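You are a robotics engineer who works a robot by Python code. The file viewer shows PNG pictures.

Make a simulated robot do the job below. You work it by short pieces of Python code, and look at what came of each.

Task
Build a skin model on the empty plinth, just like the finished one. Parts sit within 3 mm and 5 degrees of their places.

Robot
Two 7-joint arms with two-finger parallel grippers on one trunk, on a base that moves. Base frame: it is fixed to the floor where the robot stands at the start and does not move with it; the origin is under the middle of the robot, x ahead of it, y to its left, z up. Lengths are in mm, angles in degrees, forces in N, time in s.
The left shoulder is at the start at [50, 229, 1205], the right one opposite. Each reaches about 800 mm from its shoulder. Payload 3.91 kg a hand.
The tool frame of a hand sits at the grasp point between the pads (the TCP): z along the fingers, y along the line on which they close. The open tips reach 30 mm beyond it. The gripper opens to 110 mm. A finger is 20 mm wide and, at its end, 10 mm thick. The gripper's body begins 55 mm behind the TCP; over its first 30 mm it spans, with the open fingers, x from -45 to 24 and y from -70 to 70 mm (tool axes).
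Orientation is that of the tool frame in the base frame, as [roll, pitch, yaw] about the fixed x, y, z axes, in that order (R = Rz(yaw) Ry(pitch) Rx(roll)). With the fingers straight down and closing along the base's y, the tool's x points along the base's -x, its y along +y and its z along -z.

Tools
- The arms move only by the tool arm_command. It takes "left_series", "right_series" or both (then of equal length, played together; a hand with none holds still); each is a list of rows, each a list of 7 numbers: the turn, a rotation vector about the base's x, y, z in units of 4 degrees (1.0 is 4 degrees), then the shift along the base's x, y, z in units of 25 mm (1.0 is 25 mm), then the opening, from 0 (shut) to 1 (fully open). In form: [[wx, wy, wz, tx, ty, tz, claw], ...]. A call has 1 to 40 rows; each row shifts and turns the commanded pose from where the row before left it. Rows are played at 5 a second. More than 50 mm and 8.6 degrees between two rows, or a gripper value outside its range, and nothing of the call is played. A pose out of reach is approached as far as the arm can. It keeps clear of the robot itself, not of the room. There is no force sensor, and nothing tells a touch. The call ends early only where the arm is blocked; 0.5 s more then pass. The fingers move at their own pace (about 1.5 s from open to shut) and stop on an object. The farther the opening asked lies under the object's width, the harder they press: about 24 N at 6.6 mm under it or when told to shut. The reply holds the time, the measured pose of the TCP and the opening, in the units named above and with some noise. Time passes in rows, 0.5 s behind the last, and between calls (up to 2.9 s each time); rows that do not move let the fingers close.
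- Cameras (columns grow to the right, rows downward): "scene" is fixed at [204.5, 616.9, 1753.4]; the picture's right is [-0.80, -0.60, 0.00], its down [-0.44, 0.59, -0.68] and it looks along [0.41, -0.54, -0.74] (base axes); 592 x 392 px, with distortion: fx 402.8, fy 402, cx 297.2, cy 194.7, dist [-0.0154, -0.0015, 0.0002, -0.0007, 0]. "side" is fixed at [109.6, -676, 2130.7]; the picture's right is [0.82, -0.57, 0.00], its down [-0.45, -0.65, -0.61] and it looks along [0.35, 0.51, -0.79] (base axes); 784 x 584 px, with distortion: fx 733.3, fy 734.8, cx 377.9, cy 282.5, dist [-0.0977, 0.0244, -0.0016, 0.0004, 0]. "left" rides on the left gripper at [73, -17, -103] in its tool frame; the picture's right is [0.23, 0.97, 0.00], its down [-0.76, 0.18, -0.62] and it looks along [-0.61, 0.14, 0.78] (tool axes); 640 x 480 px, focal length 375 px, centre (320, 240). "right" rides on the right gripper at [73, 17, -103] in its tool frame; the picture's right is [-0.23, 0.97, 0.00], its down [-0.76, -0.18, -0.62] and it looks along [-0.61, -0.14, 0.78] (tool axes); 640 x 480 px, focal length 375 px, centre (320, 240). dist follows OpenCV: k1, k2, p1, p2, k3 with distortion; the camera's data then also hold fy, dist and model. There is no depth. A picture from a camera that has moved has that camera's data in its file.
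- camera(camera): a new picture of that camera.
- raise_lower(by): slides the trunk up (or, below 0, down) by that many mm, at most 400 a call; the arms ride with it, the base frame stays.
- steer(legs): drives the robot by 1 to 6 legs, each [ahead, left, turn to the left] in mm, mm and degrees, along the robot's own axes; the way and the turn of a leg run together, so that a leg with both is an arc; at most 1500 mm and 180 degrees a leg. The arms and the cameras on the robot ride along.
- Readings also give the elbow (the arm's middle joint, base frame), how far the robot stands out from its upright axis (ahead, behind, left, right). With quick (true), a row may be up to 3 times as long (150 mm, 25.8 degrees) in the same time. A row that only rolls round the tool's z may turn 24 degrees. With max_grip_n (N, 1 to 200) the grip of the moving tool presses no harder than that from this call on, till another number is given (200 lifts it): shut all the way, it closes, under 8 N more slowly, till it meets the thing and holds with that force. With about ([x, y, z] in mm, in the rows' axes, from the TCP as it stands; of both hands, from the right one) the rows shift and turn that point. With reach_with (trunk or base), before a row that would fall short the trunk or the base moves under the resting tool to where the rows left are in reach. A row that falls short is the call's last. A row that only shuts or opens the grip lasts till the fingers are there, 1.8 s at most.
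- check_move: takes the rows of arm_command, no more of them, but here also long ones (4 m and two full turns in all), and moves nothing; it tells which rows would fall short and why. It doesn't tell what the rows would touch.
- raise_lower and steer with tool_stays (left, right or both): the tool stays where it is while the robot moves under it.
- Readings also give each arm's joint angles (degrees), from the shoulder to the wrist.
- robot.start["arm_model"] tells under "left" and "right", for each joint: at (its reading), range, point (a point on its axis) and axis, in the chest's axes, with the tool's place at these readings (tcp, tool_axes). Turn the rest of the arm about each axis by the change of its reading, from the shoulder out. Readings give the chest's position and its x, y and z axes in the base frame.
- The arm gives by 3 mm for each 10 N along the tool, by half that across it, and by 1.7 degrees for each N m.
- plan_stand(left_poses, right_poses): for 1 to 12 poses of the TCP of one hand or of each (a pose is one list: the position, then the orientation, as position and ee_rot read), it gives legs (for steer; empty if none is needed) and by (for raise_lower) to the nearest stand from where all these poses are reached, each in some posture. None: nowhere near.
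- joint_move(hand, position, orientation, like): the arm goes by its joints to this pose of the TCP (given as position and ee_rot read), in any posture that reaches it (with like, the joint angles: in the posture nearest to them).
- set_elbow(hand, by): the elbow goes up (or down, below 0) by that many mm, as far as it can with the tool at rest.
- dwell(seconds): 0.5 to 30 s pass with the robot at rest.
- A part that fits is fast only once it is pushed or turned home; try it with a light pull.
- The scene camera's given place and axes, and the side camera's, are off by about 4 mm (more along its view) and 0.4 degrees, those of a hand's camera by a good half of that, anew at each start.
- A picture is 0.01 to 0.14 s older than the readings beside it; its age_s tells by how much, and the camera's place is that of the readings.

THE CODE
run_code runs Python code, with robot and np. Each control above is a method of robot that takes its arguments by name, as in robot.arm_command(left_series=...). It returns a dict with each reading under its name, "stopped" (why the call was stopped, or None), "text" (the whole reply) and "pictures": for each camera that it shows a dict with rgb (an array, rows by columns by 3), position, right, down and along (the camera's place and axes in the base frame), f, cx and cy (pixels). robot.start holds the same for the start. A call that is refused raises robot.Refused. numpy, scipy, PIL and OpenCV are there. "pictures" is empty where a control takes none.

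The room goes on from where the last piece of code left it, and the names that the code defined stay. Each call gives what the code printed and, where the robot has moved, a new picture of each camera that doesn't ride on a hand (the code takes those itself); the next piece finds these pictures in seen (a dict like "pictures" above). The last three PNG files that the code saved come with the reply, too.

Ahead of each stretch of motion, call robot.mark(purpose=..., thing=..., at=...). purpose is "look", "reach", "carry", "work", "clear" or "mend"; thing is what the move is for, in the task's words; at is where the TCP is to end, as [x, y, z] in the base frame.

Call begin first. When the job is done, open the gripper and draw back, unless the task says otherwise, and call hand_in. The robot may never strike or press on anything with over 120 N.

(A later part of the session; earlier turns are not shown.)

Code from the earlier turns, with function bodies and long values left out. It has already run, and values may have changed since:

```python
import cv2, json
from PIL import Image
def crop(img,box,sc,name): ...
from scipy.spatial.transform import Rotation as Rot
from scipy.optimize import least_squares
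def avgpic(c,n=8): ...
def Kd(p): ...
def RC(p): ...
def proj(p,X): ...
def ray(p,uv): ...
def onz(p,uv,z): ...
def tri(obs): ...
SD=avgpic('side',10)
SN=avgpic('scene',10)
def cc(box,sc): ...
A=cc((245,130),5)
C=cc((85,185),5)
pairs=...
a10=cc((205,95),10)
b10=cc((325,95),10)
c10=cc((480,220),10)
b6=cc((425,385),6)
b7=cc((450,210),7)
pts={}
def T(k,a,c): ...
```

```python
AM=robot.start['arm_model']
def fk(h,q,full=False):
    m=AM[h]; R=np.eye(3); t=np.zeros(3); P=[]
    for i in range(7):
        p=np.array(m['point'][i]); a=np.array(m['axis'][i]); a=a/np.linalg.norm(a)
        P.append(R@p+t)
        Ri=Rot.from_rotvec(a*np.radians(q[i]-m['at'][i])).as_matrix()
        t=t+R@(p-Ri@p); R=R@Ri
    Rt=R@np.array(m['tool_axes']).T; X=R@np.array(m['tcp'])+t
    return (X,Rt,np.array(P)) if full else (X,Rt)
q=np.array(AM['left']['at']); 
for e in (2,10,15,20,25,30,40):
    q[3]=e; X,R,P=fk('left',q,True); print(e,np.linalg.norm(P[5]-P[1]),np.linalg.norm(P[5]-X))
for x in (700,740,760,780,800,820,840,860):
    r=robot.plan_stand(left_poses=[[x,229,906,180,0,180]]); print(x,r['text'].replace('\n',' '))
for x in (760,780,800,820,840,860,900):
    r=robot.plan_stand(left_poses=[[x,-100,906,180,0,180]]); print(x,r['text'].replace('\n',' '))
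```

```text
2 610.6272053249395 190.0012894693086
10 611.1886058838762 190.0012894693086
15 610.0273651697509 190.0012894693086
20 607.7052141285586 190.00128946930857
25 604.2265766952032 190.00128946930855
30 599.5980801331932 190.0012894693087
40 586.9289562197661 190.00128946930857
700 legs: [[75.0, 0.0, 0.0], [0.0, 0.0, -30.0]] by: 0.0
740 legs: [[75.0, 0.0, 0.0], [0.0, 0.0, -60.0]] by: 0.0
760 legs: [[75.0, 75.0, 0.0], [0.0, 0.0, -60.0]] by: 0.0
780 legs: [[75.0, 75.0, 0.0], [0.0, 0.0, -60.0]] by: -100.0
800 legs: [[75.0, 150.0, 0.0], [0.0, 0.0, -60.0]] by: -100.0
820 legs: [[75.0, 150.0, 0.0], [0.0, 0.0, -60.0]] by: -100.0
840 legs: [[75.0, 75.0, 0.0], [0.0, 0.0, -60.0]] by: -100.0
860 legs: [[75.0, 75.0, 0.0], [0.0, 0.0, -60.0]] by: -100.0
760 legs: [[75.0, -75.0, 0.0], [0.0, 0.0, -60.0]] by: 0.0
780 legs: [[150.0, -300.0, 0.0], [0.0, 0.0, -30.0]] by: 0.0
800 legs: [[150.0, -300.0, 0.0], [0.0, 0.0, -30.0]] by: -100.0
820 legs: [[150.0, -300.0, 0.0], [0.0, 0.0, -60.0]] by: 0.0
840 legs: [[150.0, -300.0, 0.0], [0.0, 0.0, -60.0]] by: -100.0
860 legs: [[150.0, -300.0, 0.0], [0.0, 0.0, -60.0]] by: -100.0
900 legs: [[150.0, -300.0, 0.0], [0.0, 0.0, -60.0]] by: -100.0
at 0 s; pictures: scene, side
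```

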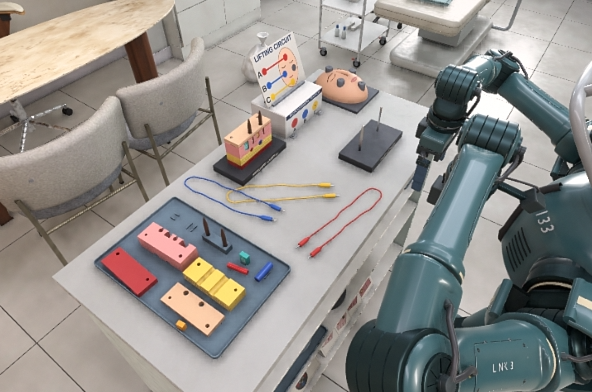

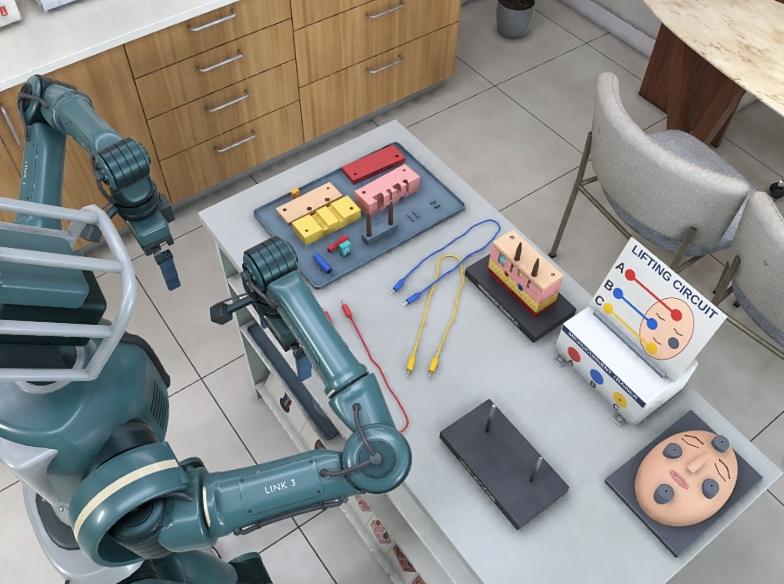

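```python
for i in range(5):
    r=robot.camera(camera='left'); p=r['pictures']['left']; print(p['position'],p['along']*1000,p['right']*1000, [k for k in r.keys()])
def Rtool(yaw,pitch=0):
    # yaw: heading of the tool's x in the base frame; fingers down
    return Rot.from_euler('xyz',[180,pitch,yaw],degrees=True).as_matrix()
def ik(h,X,R,q0,stand=(0,0,0),zc=1204.7):
    Rb=Rot.from_euler('z',stand[2],degrees=True).as_matrix()
    Xc=Rb.T@(np.array(X,float)-[stand[0],stand[1],zc]); Rc=Rb.T@R
    lo,hi=np.array(AM[h]['range']).T
    q0=np.clip(q0,lo+1,hi-1)
    def f(q):
        x,r=fk(h,q); return np.r_[x-Xc,Rot.from_matrix(r@Rc.T).as_rotvec()*300,(q-q0)*0.003]
    s=least_squares(f,q0,bounds=(lo,hi)); return s.x,np.linalg.norm(s.fun[:6])
q0=np.array(AM['left']['at'])
for stand in [(128,90,-60),(128,130,-70),(128,60,-50)]:
    print(stand); 
    for nm,X,yaw in [('red',(860,434,906),180),('red',(860,434,906),0),('pink',(835,332,920),180),('yel',(667,335,910),180),('blue',(592,236,905),90),('pl',(618,-347,1030),90),('pl',(618,-347,1030),-90),('pl',(618,-347,926),90),('hair',(600,-385,1100),180),('hair',(600,-385,1100),0)]:
        best=None
        for q7 in (-120,0,120):
            q,e=ik('left',X,Rtool(yaw),np.r_[90,40,-85,50,-60,90,q7],stand)
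            if best is None or e<best[1]-0.01: best=(q,e)
        print('  ',nm,yaw,np.round(best[0]),round(best[1],1))
```

```text
[ 167.3  142.2 1338.5] [ 606.9  140.7 -782.3] [-228.3  973.6   -2.1] ['stopped', 'text', 'taken', 'pictures']
[ 167.3  142.2 1338.5] [ 606.9  140.7 -782.3] [-228.3  973.6   -2.1] ['stopped', 'text', 'taken', 'pictures']
[ 167.3  142.2 1338.5] [ 606.9  140.7 -782.3] [-228.3  973.6   -2.1] ['stopped', 'text', 'taken', 'pictures']
[ 167.3  142.2 1338.5] [ 606.9  140.7 -782.3] [-228.3  973.6   -2.1] ['stopped', 'text', 'taken', 'pictures']
[ 167.3  142.2 1338.5] [ 606.9  140.7 -782.3] [-228.3  973.6   -2.1] ['stopped', 'text', 'taken', 'pictures']
(128, 90, -60)
   red 180 [  76.  103. -121.   40.  -51.   66.  168.] 0.0
   red 0 [  83.  104. -123.   40.  -57.   68.  -11.] 0.0
   pink 180 [  79.  111. -105.   70.  -77.   68. -164.] 0.0
   yel 180 [  74.  137. -109.  112.  -89.   58. -148.] 0.0
   blue 90 [  -7.  132.  -74.  134. -117.    6. -172.] 0.0
   pl 90 [ 106.   16. -129.   48.  -55.   77.  172.] 0.0
   pl -90 [  97.   21. -104.   48.  -77.   86.   -4.] 0.0
   pl 90 [  94.   15. -126.   44.  -61.   69.  172.] 0.0
   hair 180 [ 100.    5. -101.   22.  -77.   96. -103.] 0.0
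   hair 0 [ 100.    5. -102.   22.  -76.   95.   77.] 0.0
(128, 130, -70)
   red 180 [  82.  116. -123.   45.  -57.   66.  171.] 0.0
   red 0 [  89.  118. -121.   45.  -66.   69.   -8.] 0.0
   pink 180 [  80.  123. -108.   73.  -76.   67. -163.] 0.0
   yel 180 [  72.  147. -113.  114.  -88.   54. -147.] 0.0
   blue 90 [   9.  132.  -92.  136. -119.    9. -172.] 0.0
   pl 90 [ 110.   24. -138.   50.  -49.   74.  172.] 0.0
   pl -90 [  97.   31. -103.   50.  -79.   87.   -2.] 0.0
   pl 90 [  97.   23. -135.   46.  -53.   66.  172.] 0.0
   hair 180 [ 101.   17. -101.   27.  -78.   96. -100.] 0.0
   hair 0 [ 101.   17. -102.   27.  -77.   95.   80.] 0.0
(128, 60, -50)
   red 180 [  67.   89. -107.   32.  -55.   70.  167.] 0.0
   red 0 [  66.   89. -106.   32.  -55.   70.  -13.] 0.0
   pink 180 [  77.   98. -100.   66.  -79.   70. -165.] 0.0
   yel 180 [  75.  126. -105.  109.  -90.   61. -147.] 0.0
   blue 90 [ -26.  137.  -54.  132. -113.    0. -172.] 0.0
   pl 90 [  97.    7. -108.   39.  -72.   85.  170.] 0.0
   pl -90 [  96.    7. -104.   39.  -76.   87.   -9.] 0.0
   pl 90 [  86.    5. -108.   34.  -77.   77.  168.] 0.0
   hair 180 [  99.  -11. -107.    8.  -70.   96. -112.] 7.1
   hair 0 [ 100.  -11. -116.    8.  -61.   95.   68.] 7.1
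at 0 s; pictures: none, as the robot has not moved
```

```python
lo,hi=np.array(AM['left']['range']).T
def ik_sw(X,R,stand,q3,q7=0,zc=1204.7):
    Rb=Rot.from_euler('z',stand[2],degrees=True).as_matrix()
    Xc=Rb.T@(np.array(X,float)-[stand[0],stand[1],zc]); Rc=Rb.T@R
    ang=np.degrees(np.arctan2(Xc[1]-229,Xc[0]-50))
    q0=np.array([85,ang+30,q3,70,-80,80,q7],float)
    def f(q):
        x,r=fk('left',q); return np.r_[x-Xc,Rot.from_matrix(r@Rc.T).as_rotvec()*300,(q[2]-q3)*1.0]
    s=least_squares(f,q0); q=s.x.copy(); q[6]=(q[6]+180)%360-180
    return q,np.linalg.norm(s.fun[:6])
def show(stand,items):
    print(stand)
    for nm,X,yaw in items:
        out=[]
        for q3 in (-90,-110,-130):
            q,e=ik_sw(X,Rtool(yaw),stand,q3,0 if abs(yaw)<100 else -160)
            out.append(str(np.round(q).astype(int))+('' if e<.5 else ' X%.0f'%e))
        print('  ',nm,yaw,*out)
itemsB=[('yel',(667,335,906),181.5),('yelup',(667,335,1030),181.5),('pink',(830,332,920),3),('blue',(592,236,905),90),('or',(652,455,915),0),('pl',(618,-347,1035),-89),('pl',(618,-347,926),-89),('hair',(600,-385,1090),0)]
for st in [(120,50,-55),(120,20,-55),(120,70,-62)]: show(st,itemsB)
for st in [(120,260,-55),(120,300,-55),(120,330,-62)]: show(st,[('red',(860,434,906),179),('redup',(860,434,1030),179)])
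```

```text
(120, 50, -55)
   yel 181.5 [  16  125  -90  106  -40   25 -176] [ 124  145 -110  106 -116   98 -160] [ 106  140 -112  106 -105   83 -154] X4
   yelup 181.5 [ 117  139  -90  110 -104  113 -155] [ 206  143  -97  110 -218  142  121] X3 [ 205  143  -98  110 -217  143  122] X7
   pink 3 [ 53 104 -90  64 -64  63  11] [  91  106 -110   64  -81   73   15] [ 143  116 -125   64 -116   94   11] X2
   blue 90 [ 32 127 -90 130 -95  32 150] [  76  132 -110  130 -103   61  144] [ 122  150 -120  130 -119   99  130] X2
   or 0 [ 142  150  -90   91 -138  114  -15] [  82  141 -110   91  -83   65    3] [  52  132 -114   91  -53   42   -9] X3
   pl -89 [ 92  21 -90  53 -89  92  -2] [ 101   20 -110   53  -72   83   -3] [ 109   15 -130   53  -54   75   -7]
   pl -89 [ 81  20 -90  50 -95  82  -3] [  89   18 -110   50  -77   74   -4] [  97   14 -130   50  -58   66   -7]
   hair 0 [ 97   9 -90  36 -87  97  82] [ 103    8 -110   36  -68   91   80] [ 109    5 -130   36  -48   85   77]
(120, 20, -55)
   yel 181.5 [  3 125 -90 102  -8  23 154] [  97  139 -110  102  -99   76 -159] [  93  138 -111  102  -96   72 -158] X4
   yelup 181.5 [ 159  139  -90  106 -146  141  174] [-112  142  -94  106  103  111   95] X3 [ 246  142  -94  106 -256  113   96] X7
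   pink 3 [ 47 105 -90  60 -57  61   4] [  88  107 -110   60  -78   72    9] [ 137  115 -122   58 -112   91    7] X3
   blue 90 [ 22 129 -90 128 -86  22 140] [  73  136 -110  128 -100   58  137] [ 112  149 -117  128 -114   90  128] X3
   or 0 [ 135  149  -90   85 -132  108  -16] [  85  141 -110   85  -83   67   -3] [  44  128 -117   84  -35   39  -25] X3
   pl -89 [ 92  28 -90  64 -89  92   2] [ 103   27 -110   64  -74   82    1] [ 112   22 -130   64  -57   73   -4]
   pl -89 [ 81  27 -90  62 -95  82   1] [  91   25 -110   62  -80   73    1] [ 100   21 -130   62  -62   64   -3]
   hair 0 [ 98  19 -90  52 -86  96  88] [ 106   17 -110   52  -69   88   87] [ 114   13 -130   52  -50   81   82]
(120, 70, -62)
   yel 181.5 [ 166  159  -90  107 -162  127  164] [  93  146 -110  107  -98   74 -153] [  76  140 -112  107  -88   57 -153] X4
   yelup 181.5 [  61  149  -90  111  -71   67 -158] [-29 144 -96 111  47  47 111] X3 [-28 144 -97 111  47  47 111] X7
   pink 3 [ 29 111 -90  67 -38  51   1] [  94  116 -110   67  -85   74   15] [ 119  120 -113   66 -104   87   14] X4
   blue 90 [ 13 131 -90 131 -92  13 154] [ 141  167 -110  131 -133  117  114] [ 103  151 -117  131 -112   83  136] X3
   or 0 [ 125  157  -90   91 -123  104   -8] [  86  150 -110   91  -87   68    2] [  35  130 -123   91  -16   32  -35] X2
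   pl -89 [ 92  30 -90  58 -89  92   1] [ 102   29 -110   58  -74   83    0] [ 110   24 -130   58  -57   75   -4]
   pl -89 [ 81  29 -90  55 -94  82   0] [  90   27 -110   55  -78   74   -1] [  98   23 -130   55  -61   65   -4]
   hair 0 [ 97  19 -90  43 -87  97  86] [ 105   18 -110   43  -69   90   84] [ 111   15 -130   43  -51   84   81]
(120, 260, -55)
   red 179 [  65   93  -90   63  -77   68 -158] [  87   93 -110   63  -79   69 -158] [ 109   94 -130   63  -81   71 -158]
   redup 179 [  94   97  -90   67  -92   93 -156] [ 119   98 -110   67  -97   97 -156] [ 147  100 -130   67 -104  101 -157]
(120, 300, -55)
   red 179 [  68   90  -90   65  -80   70 -153] [  87   90 -110   65  -80   70 -153] [ 107   89 -130   65  -80   69 -153]
   redup 179 [  93   94  -90   69  -91   93 -151] [ 115   94 -110   69  -93   94 -151] [ 138   95 -130   69  -96   96 -151]
(120, 330, -62)
   red 179 [  62   97  -90   68  -76   66 -151] [  87   98 -110   68  -81   69 -150] [ 116  101 -130   68  -89   75 -150]
   redup 179 [  94  102  -90   72  -92   94 -149] [ 124  103 -110   72 -101  100 -149] [ 163  110 -130   72 -120  113 -154]
at 0 s; pictures: none, as the robot has not moved
```

```python
def Rz(a): return Rot.from_euler('z',a,degrees=True).as_matrix()
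def rows_between(X0,R0,X1,R1,claw,n=1):
    w=Rot.from_matrix(R1@R0.T).as_rotvec(degrees=True)
    return [list(np.r_[w/4/n,(np.array(X1,float)-X0)/25/n,claw]) for i in range(n)]
Xs=np.array(robot.start['left_position']); Rs=Rot.from_euler('xyz',robot.start['left_ee_rot'],degrees=True).as_matrix()
def virt(stand,X,R):
    Rb=Rz(stand[2]); return Rb.T@(np.array(X,float)-[stand[0],stand[1],0]),Rb.T@R
def chk(seq):
    X,R=Xs,Rs; rows=[]
    for st,X1,R1 in seq:
        X1,R1=virt(st,X1,R1); rows+=rows_between(X,R,X1,R1,1); X,R=X1,R1
    r=robot.check_move(left_series=rows); print(r['text'])
SA=(120,270,-45); SB=(120,10,-45)
chk([(SA,(700,250,1100),Rtool(180)),(SA,(866,434,1000),Rtool(179)),(SA,(866,434,906),Rtool(179)),(SA,(800,400,1080),Rtool(179)),(SB,(700,-100,1080),Rtool(225)),(SB,(618,-347,1040),Rtool(-89)),(SB,(618,-347,926),Rtool(-89)),(SB,(618,-347,1040),Rtool(-89)),(SB,(680,0,1080),Rtool(225)),(SB,(667,335,1000),Rtool(181.5)),(SB,(667,335,906),Rtool(181.5))])
chk([(SB,(600,-100,1100),Rtool(225)),(SB,(618,-347,1040),Rtool(-89)),(SB,(700,0,1080),Rtool(-45)),(SB,(835,332,1020),Rtool(3)),(SB,(835,332,915),Rtool(3)),(SB,(835,332,1060),Rtool(3)),(SB,(652,455,1000),Rtool(3)),(SB,(652,455,910),Rtool(3)),(SB,(652,455,1000),Rtool(3)),(SB,(592,236,1000),Rtool(-90)),(SB,(592,236,910),Rtool(-90))])
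```

```text
every row is in reach
every row is in reach
at 0 s; pictures: scene, side
```

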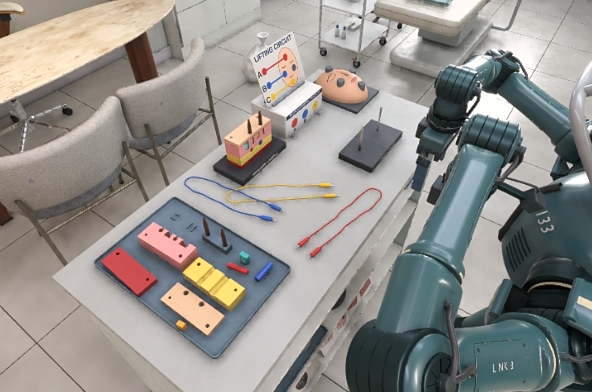

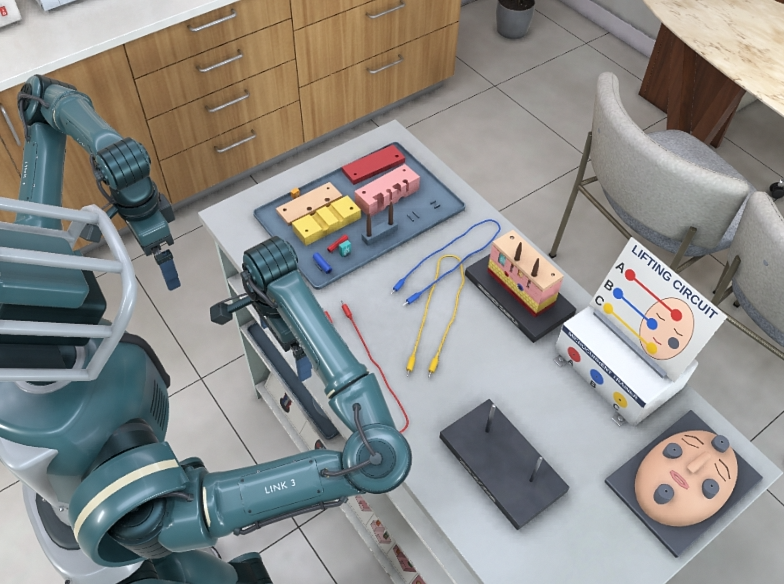

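```python
def arc(d,th):
    if abs(th)<1e-6: return [float(d[0]),float(d[1]),0.]
    h=np.radians(th)/2; v=Rz(-th/2)[:2,:2]@np.array(d,float)/(np.sin(h)/h); return [float(v[0]),float(v[1]),float(th)]
robot.mark(purpose='reach',thing='red muscle layer of the skin model',at=[402,213,1234])
r=robot.steer(legs=[arc((118,270),-45)]); print(r['text']); LAST=r
print(r['pictures'].keys())
```

```text
clock: 3.1
left_position: [399.9, 214.1, 1234.4]
left_ee_rot: [-179.7, -0.1, 135.3]
left_finger_gap: 110.1
left_joint angles: [135.0, 49.3, -85.6, 129.0, -42.3, 99.4, -94.8]
left_elbow: [575.6, 445.9, 1360.9]
right_position: [319.6, -19.3, 1164.2]
right_ee_rot: [-180.0, 0.0, 135.2]
right_finger_gap: 109.9
right_joint angles: [98.5, 25.8, -70.1, 112.8, -73.1, 108.3, -88.8]
right_elbow: [107.9, -211.3, 1256.3]
trunk travel left (down, up): [-425.0, 78.0]
robot x, y, heading: [117.4, 268.9, -44.7]
stands out: [402.0, 295.0, 512.0, 411.0]
chest position: [117.2, 270.8, 1205.4]
chest axes: [[0.7103, -0.7039, 0.0003], [0.7039, 0.7103, -0.0001], [-0.0001, 0.0003, 1.0]]
dict_keys([])
at 3 s; pictures: scene, side
```

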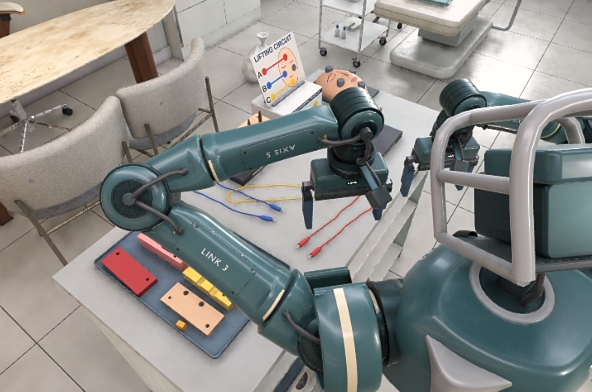

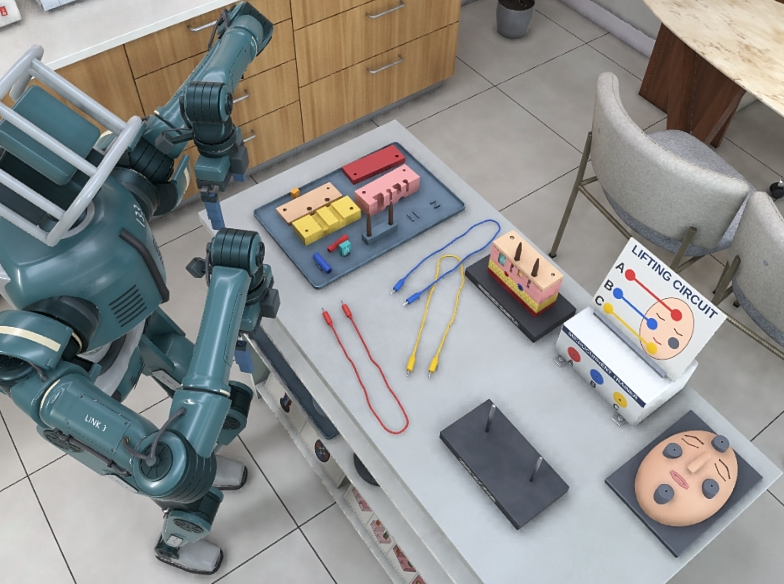

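```python
from scipy.interpolate import CubicSpline, PchipInterpolator
def meas(r,h='left'):
    return np.array(r[h+'_position'],float),Rot.from_euler('xyz',r[h+'_ee_rot'],degrees=True).as_matrix()
CMD={}
CMD['X'],CMD['R']=meas(LAST); CMD['g']=110.
LOG=[]; PIC={}
def plan(wps,v=38,w=7.,ease=True,gfrac=(0,1)):
    # wps: list of (X,R,gap); smooth path through them, v mm and w deg per row at most
    Xs=[CMD['X']]+[np.array(a[0],float) for a in wps]
    Rs=[CMD['R']]+[a[1] if a[1] is not None else None for a in wps]
    for i in range(1,len(Rs)):
        if Rs[i] is None: Rs[i]=Rs[i-1]
    gs=[CMD['g']]
    for a in wps: gs.append(a[2] if len(a)>2 and a[2] is not None else gs[-1])
    rv=[Rot.from_matrix(Rs[i+1]@Rs[i].T).as_rotvec(degrees=True) for i in range(len(wps))]
    L=np.array([max(np.linalg.norm(Xs[i+1]-Xs[i])/v,np.linalg.norm(rv[i])/w,1e-3) for i in range(len(wps))])
    s=np.r_[0,np.cumsum(L)]
    if len(wps)>1: sp=PchipInterpolator(s,np.array(Xs))
    else: sp=lambda u:Xs[0]+(Xs[1]-Xs[0])*u/s[-1]
    n=max(1,int(np.ceil(s[-1]+(2 if ease and s[-1]>1.5 else 0))))
    while True:
        k=np.arange(n)
        wt=np.minimum(1,np.minimum((k+.8)/2.6,(n-k-.3)/2.8)) if ease else np.ones(n)
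        us=np.cumsum(wt)/wt.sum()*s[-1]
        rows=[];X,R=Xs[0],Rs[0];ok=True
        for u in us:
            u=min(u,s[-1]); i=min(np.searchsorted(s,u,side='right')-1,len(wps)-1); t=(u-s[i])/L[i]
            X1=np.array(sp(u)); R1=Rot.from_rotvec(rv[i]*t,degrees=True).as_matrix()@Rs[i]
            g=gs[i]+(gs[i+1]-gs[i])*t
            dw=Rot.from_matrix(R1@R.T).as_rotvec(degrees=True)
            if np.linalg.norm(X1-X)>min(49,v*1.25) or np.linalg.norm(dw)>8.5: ok=False
            rows.append([float(a) for a in np.r_[dw/4,(X1-X)/25,np.clip(g/110,0,1)]]); X,R=X1,R1
        if ok: break
        n+=1
    return rows,Xs[-1],Rs[-1],gs[-1]
def report(r):
    global LAST; LAST=r
    X,R=meas(r); e=Rot.from_matrix(R@CMD['R'].T).as_rotvec(degrees=True)
    print('t',r['clock'],'stop',r['stopped'],'X',X,'err',X-CMD['X'],'rot err',e,'gap',r['left_finger_gap'],'q',r['left_joint angles'],'chest',r['chest position'])
    LOG.append((CMD['X'].copy(),CMD['R'].copy(),X,R))
def go(wps,check=True,extra=None,hold=0,**k):
    rows,X,R,g=plan(wps,**k)
    rows+= [[0,0,0,0,0,0,rows[-1][6]]]*hold
    assert len(rows)<=40,len(rows)
    if check:
        c=robot.check_move(left_series=rows)
        if 'every row is in reach' not in c['text']: print(c['text']); raise Exception('reach')
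    r=robot.arm_command(left_series=rows,**(extra or {}))
    CMD.update(X=X,R=R,g=g); print(len(rows),'rows'); report(r)
    if r['stopped']: print(r['text'])
    return r
def snap(name,n=4,save=None,sc=2):
    p=avgpic('left',n); p['Xm'],p['Rm']=meas(LAST); p['Xc'],p['Rc']=CMD['X'].copy(),CMD['R'].copy(); p['gap']=LAST['left_finger_gap']; PIC[name]=p
    print(name,'cam in tool(meas)',p['Rm'].T@(p['position']-p['Xm']),'(cmd)',p['Rc'].T@(p['position']-p['Xc']),'along',1000*p['Rm'].T@p['along'],'right',1000*p['Rm'].T@p['right'])
    if save: Image.fromarray(p['rgb'][:360]).resize((640*sc,360*sc),Image.BICUBIC).save(save)
    return p
robot.mark(purpose='reach',thing='red muscle layer of the skin model',at=[866,434,906])
r=go([((660,305,1060),Rtool(180),90)])
print(r['pictures'].keys())
p=snap('t1',save='a.png')
```

```text
11 rows
t 5.9 stop None X [ 659.4  306.  1059.9] err [-0.6  1.  -0.1] rot err [ 0.4 -0.1  0.4] gap 89.9 q [111.0, 85.5, -103.5, 115.2, -85.5, 96.4, -105.3] chest [117.1, 270.3, 1205.1]
dict_keys([])
t1 cam in tool(meas) [  74.25  -18.06 -103.26] (cmd) [  74.9  -18.3 -102.9] along [-607.97  140.7   781.46] right [225.89 974.12   0.31]
at 6 s; pictures: scene, side, a.png
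```

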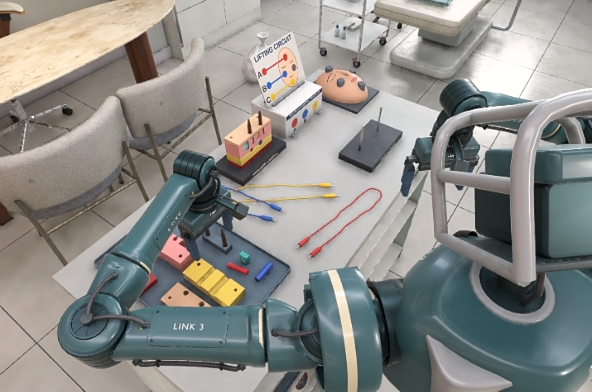

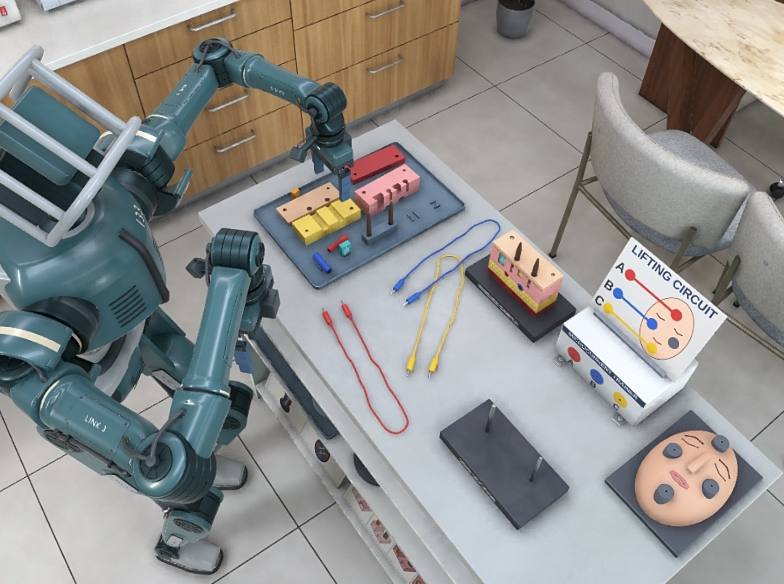

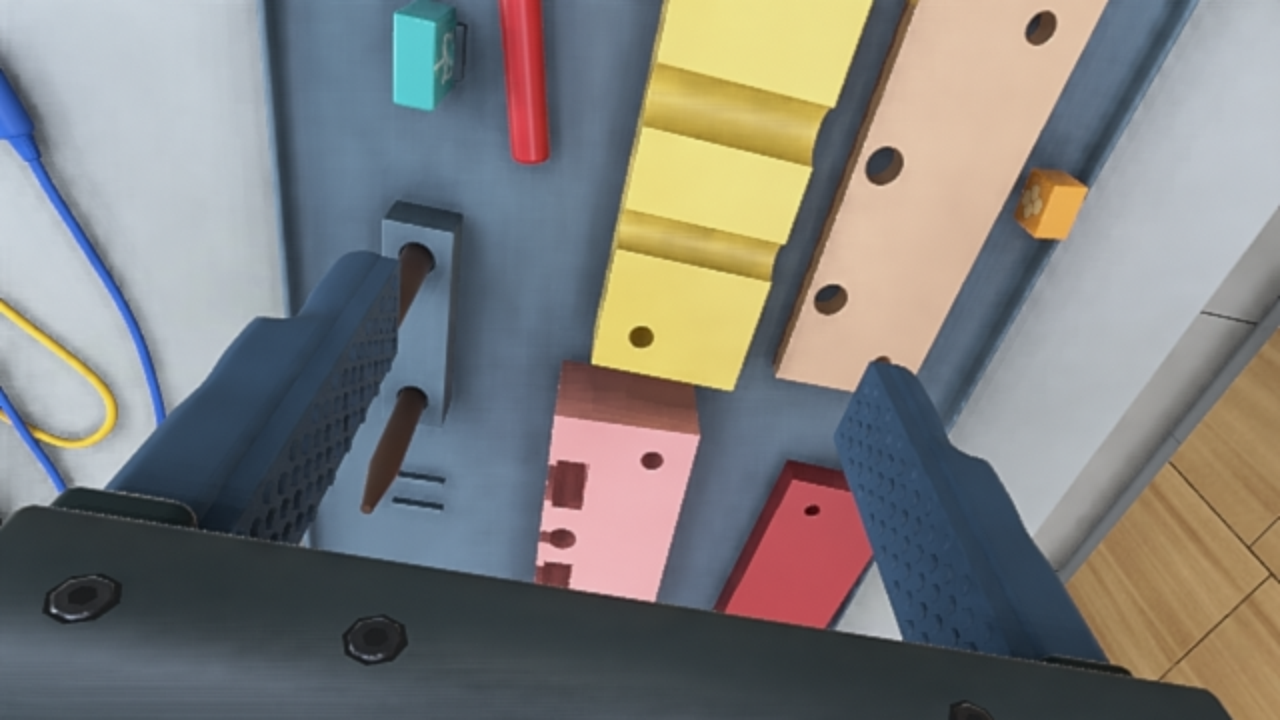

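```python
CMD['X'],CMD['R']=meas(LAST)
r=go([((822,425,1000),Rtool(179),84)])
p=snap('t2',save='a.png')
```

```text
8 rows
t 8.1 stop None X [822.1 424.5 999.8] err [ 0.1 -0.5 -0.2] rot err [-0.6   0.01 -0.4 ] gap 84.5 q [99.7, 84.3, -104.5, 74.4, -87.2, 85.3, -146.9] chest [116.7, 270.5, 1209.7]
t2 cam in tool(meas) [  72.89  -18.56 -102.91] (cmd) [  72.91  -17.48 -102.9 ] along [-606.92  141.76  781.96] right [227.86 973.68   0.2 ]
at 8 s; pictures: scene, side, a.png
```

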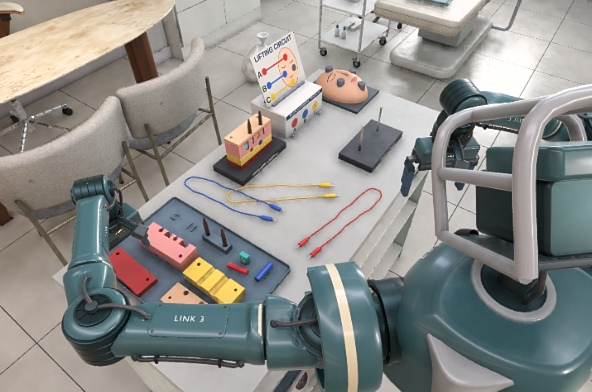

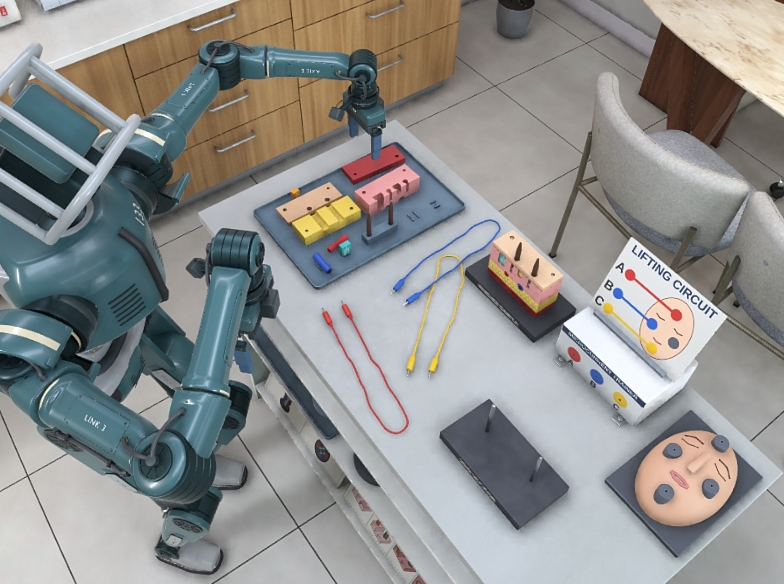

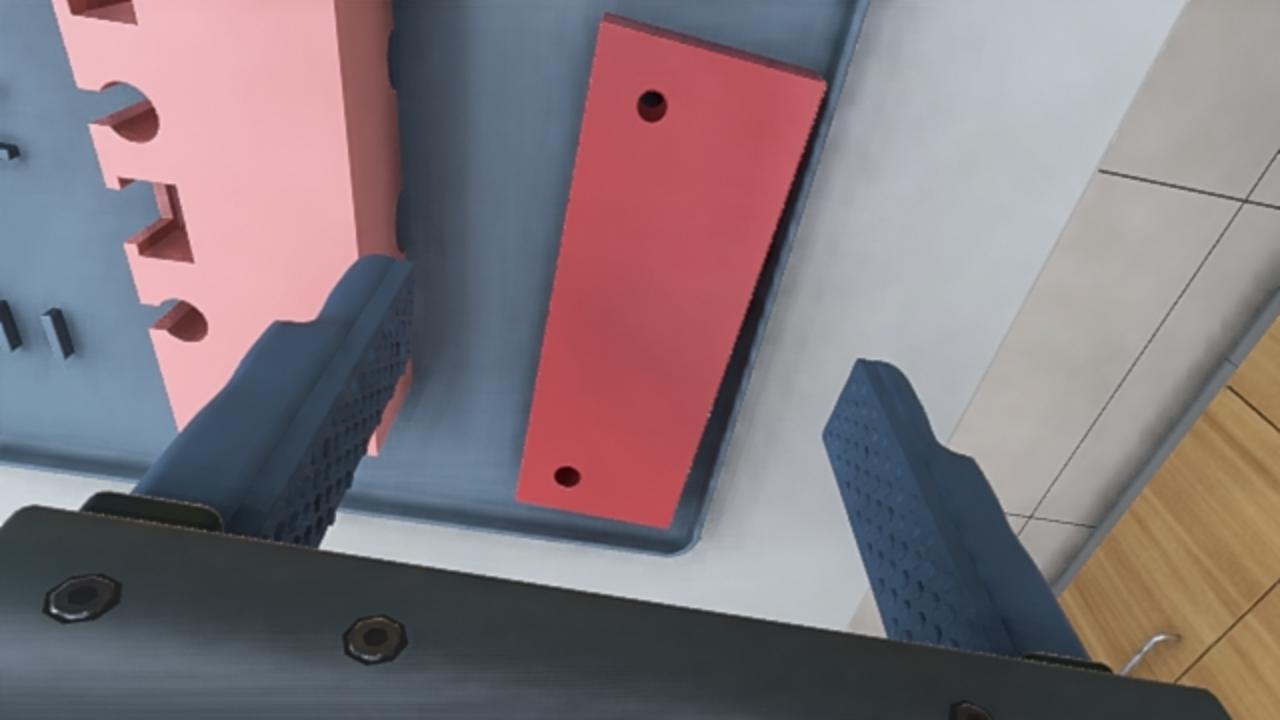

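```python
h2=cc((0,0),2)
t1,t2=PIC['t1'],PIC['t2']
for k,(a,b) in {'redh1':((812,510),(652,106)),'redc':((786,467),(602,21))}.items():
    print(k,tri([(t1,h2(*a)),(t2,h2(*b))]))
for z in (886,888,890):
    P=onz(t2,[h2(602,21),h2(826,82),h2(669,527),h2(516,499),h2(652,106),h2(567,476)],z); print(z,P[:,:2].ravel(),np.linalg.norm(P[4]-P[5]),np.linalg.norm(P[0]-P[1]),np.linalg.norm(P[1]-P[2]))
print('rim',onz(t2,[h2(868,5),h2(830,125),h2(765,320),h2(703,520)],880))
print('rim in',onz(t2,[h2(855,5),h2(700,500)],877))
crop(t2['rgb'],(280,0,450,130),7,'a.png')
crop(t2['rgb'],(240,160,400,290),7,'b.png')
```

```text
redh1 (array([790.02, 418.84, 899.66]), [array([-0.79,  0.32]), array([ 1.41, -0.81])])
redc (array([776.36, 403.05, 888.57]), [array([-0.5 ,  0.22]), array([ 0.89, -0.54])])
886 [777.01 402.59 778.47 461.77 937.87 457.18 936.36 397.58 793.32 418.87 921.34 414.82] 128.08652959860532 59.194600933637204 159.46698703918457
888 [776.75 402.65 778.2  461.28 936.13 456.73 934.63 397.68 792.91 418.77 919.75 414.76] 126.9054643187656 58.648777043054956 157.9965676105152
890 [776.49 402.7  777.92 460.79 934.39 456.29 932.9  397.78 792.5  418.68 918.16 414.71] 125.724399038926 58.10295315247283 156.52614818184605
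rim [[760.63 467.39 880.  ]
 [789.13 468.06 880.  ]
 [848.88 468.44 880.  ]
 [936.62 470.8  880.  ]]
rim in [[761.47 464.94 877.  ]
 [929.29 467.83 877.  ]]
at 8 s; pictures: a.png, b.png
```

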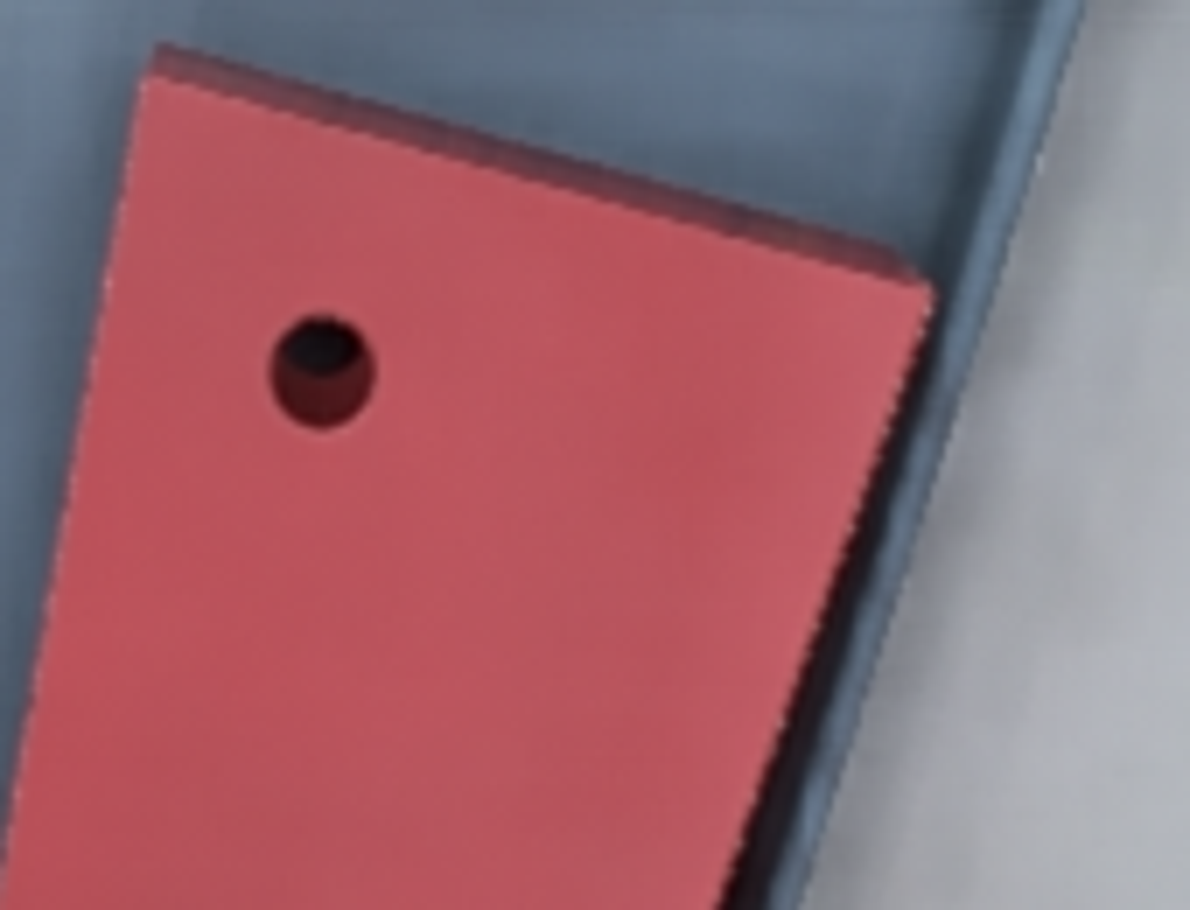

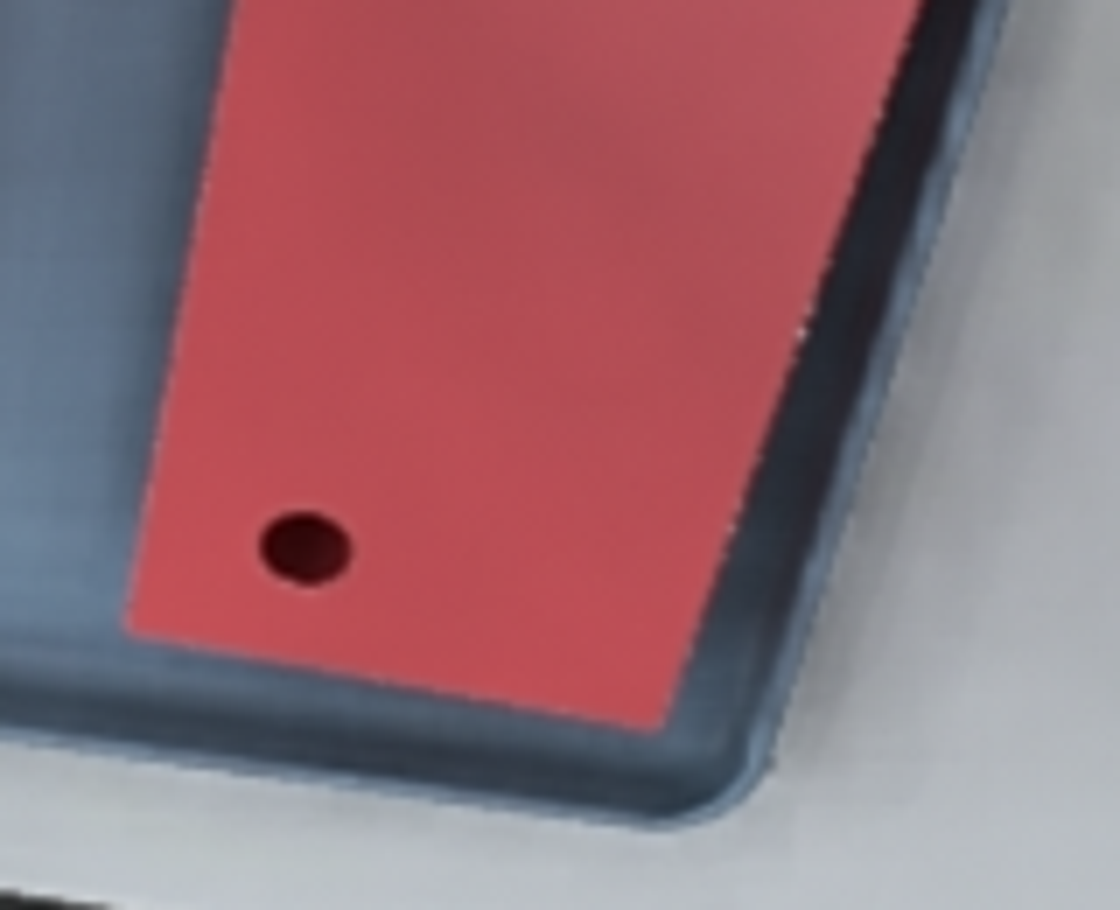

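```python
crop(t1['rgb'],(260,150,460,320),6,'a.png')
crop(t1['rgb'],(290,0,560,200),5,'b.png')
crop(t1['rgb'],(170,0,300,270),5,'c.png')
```

```text
at 8 s; pictures: a.png, b.png, c.png
```

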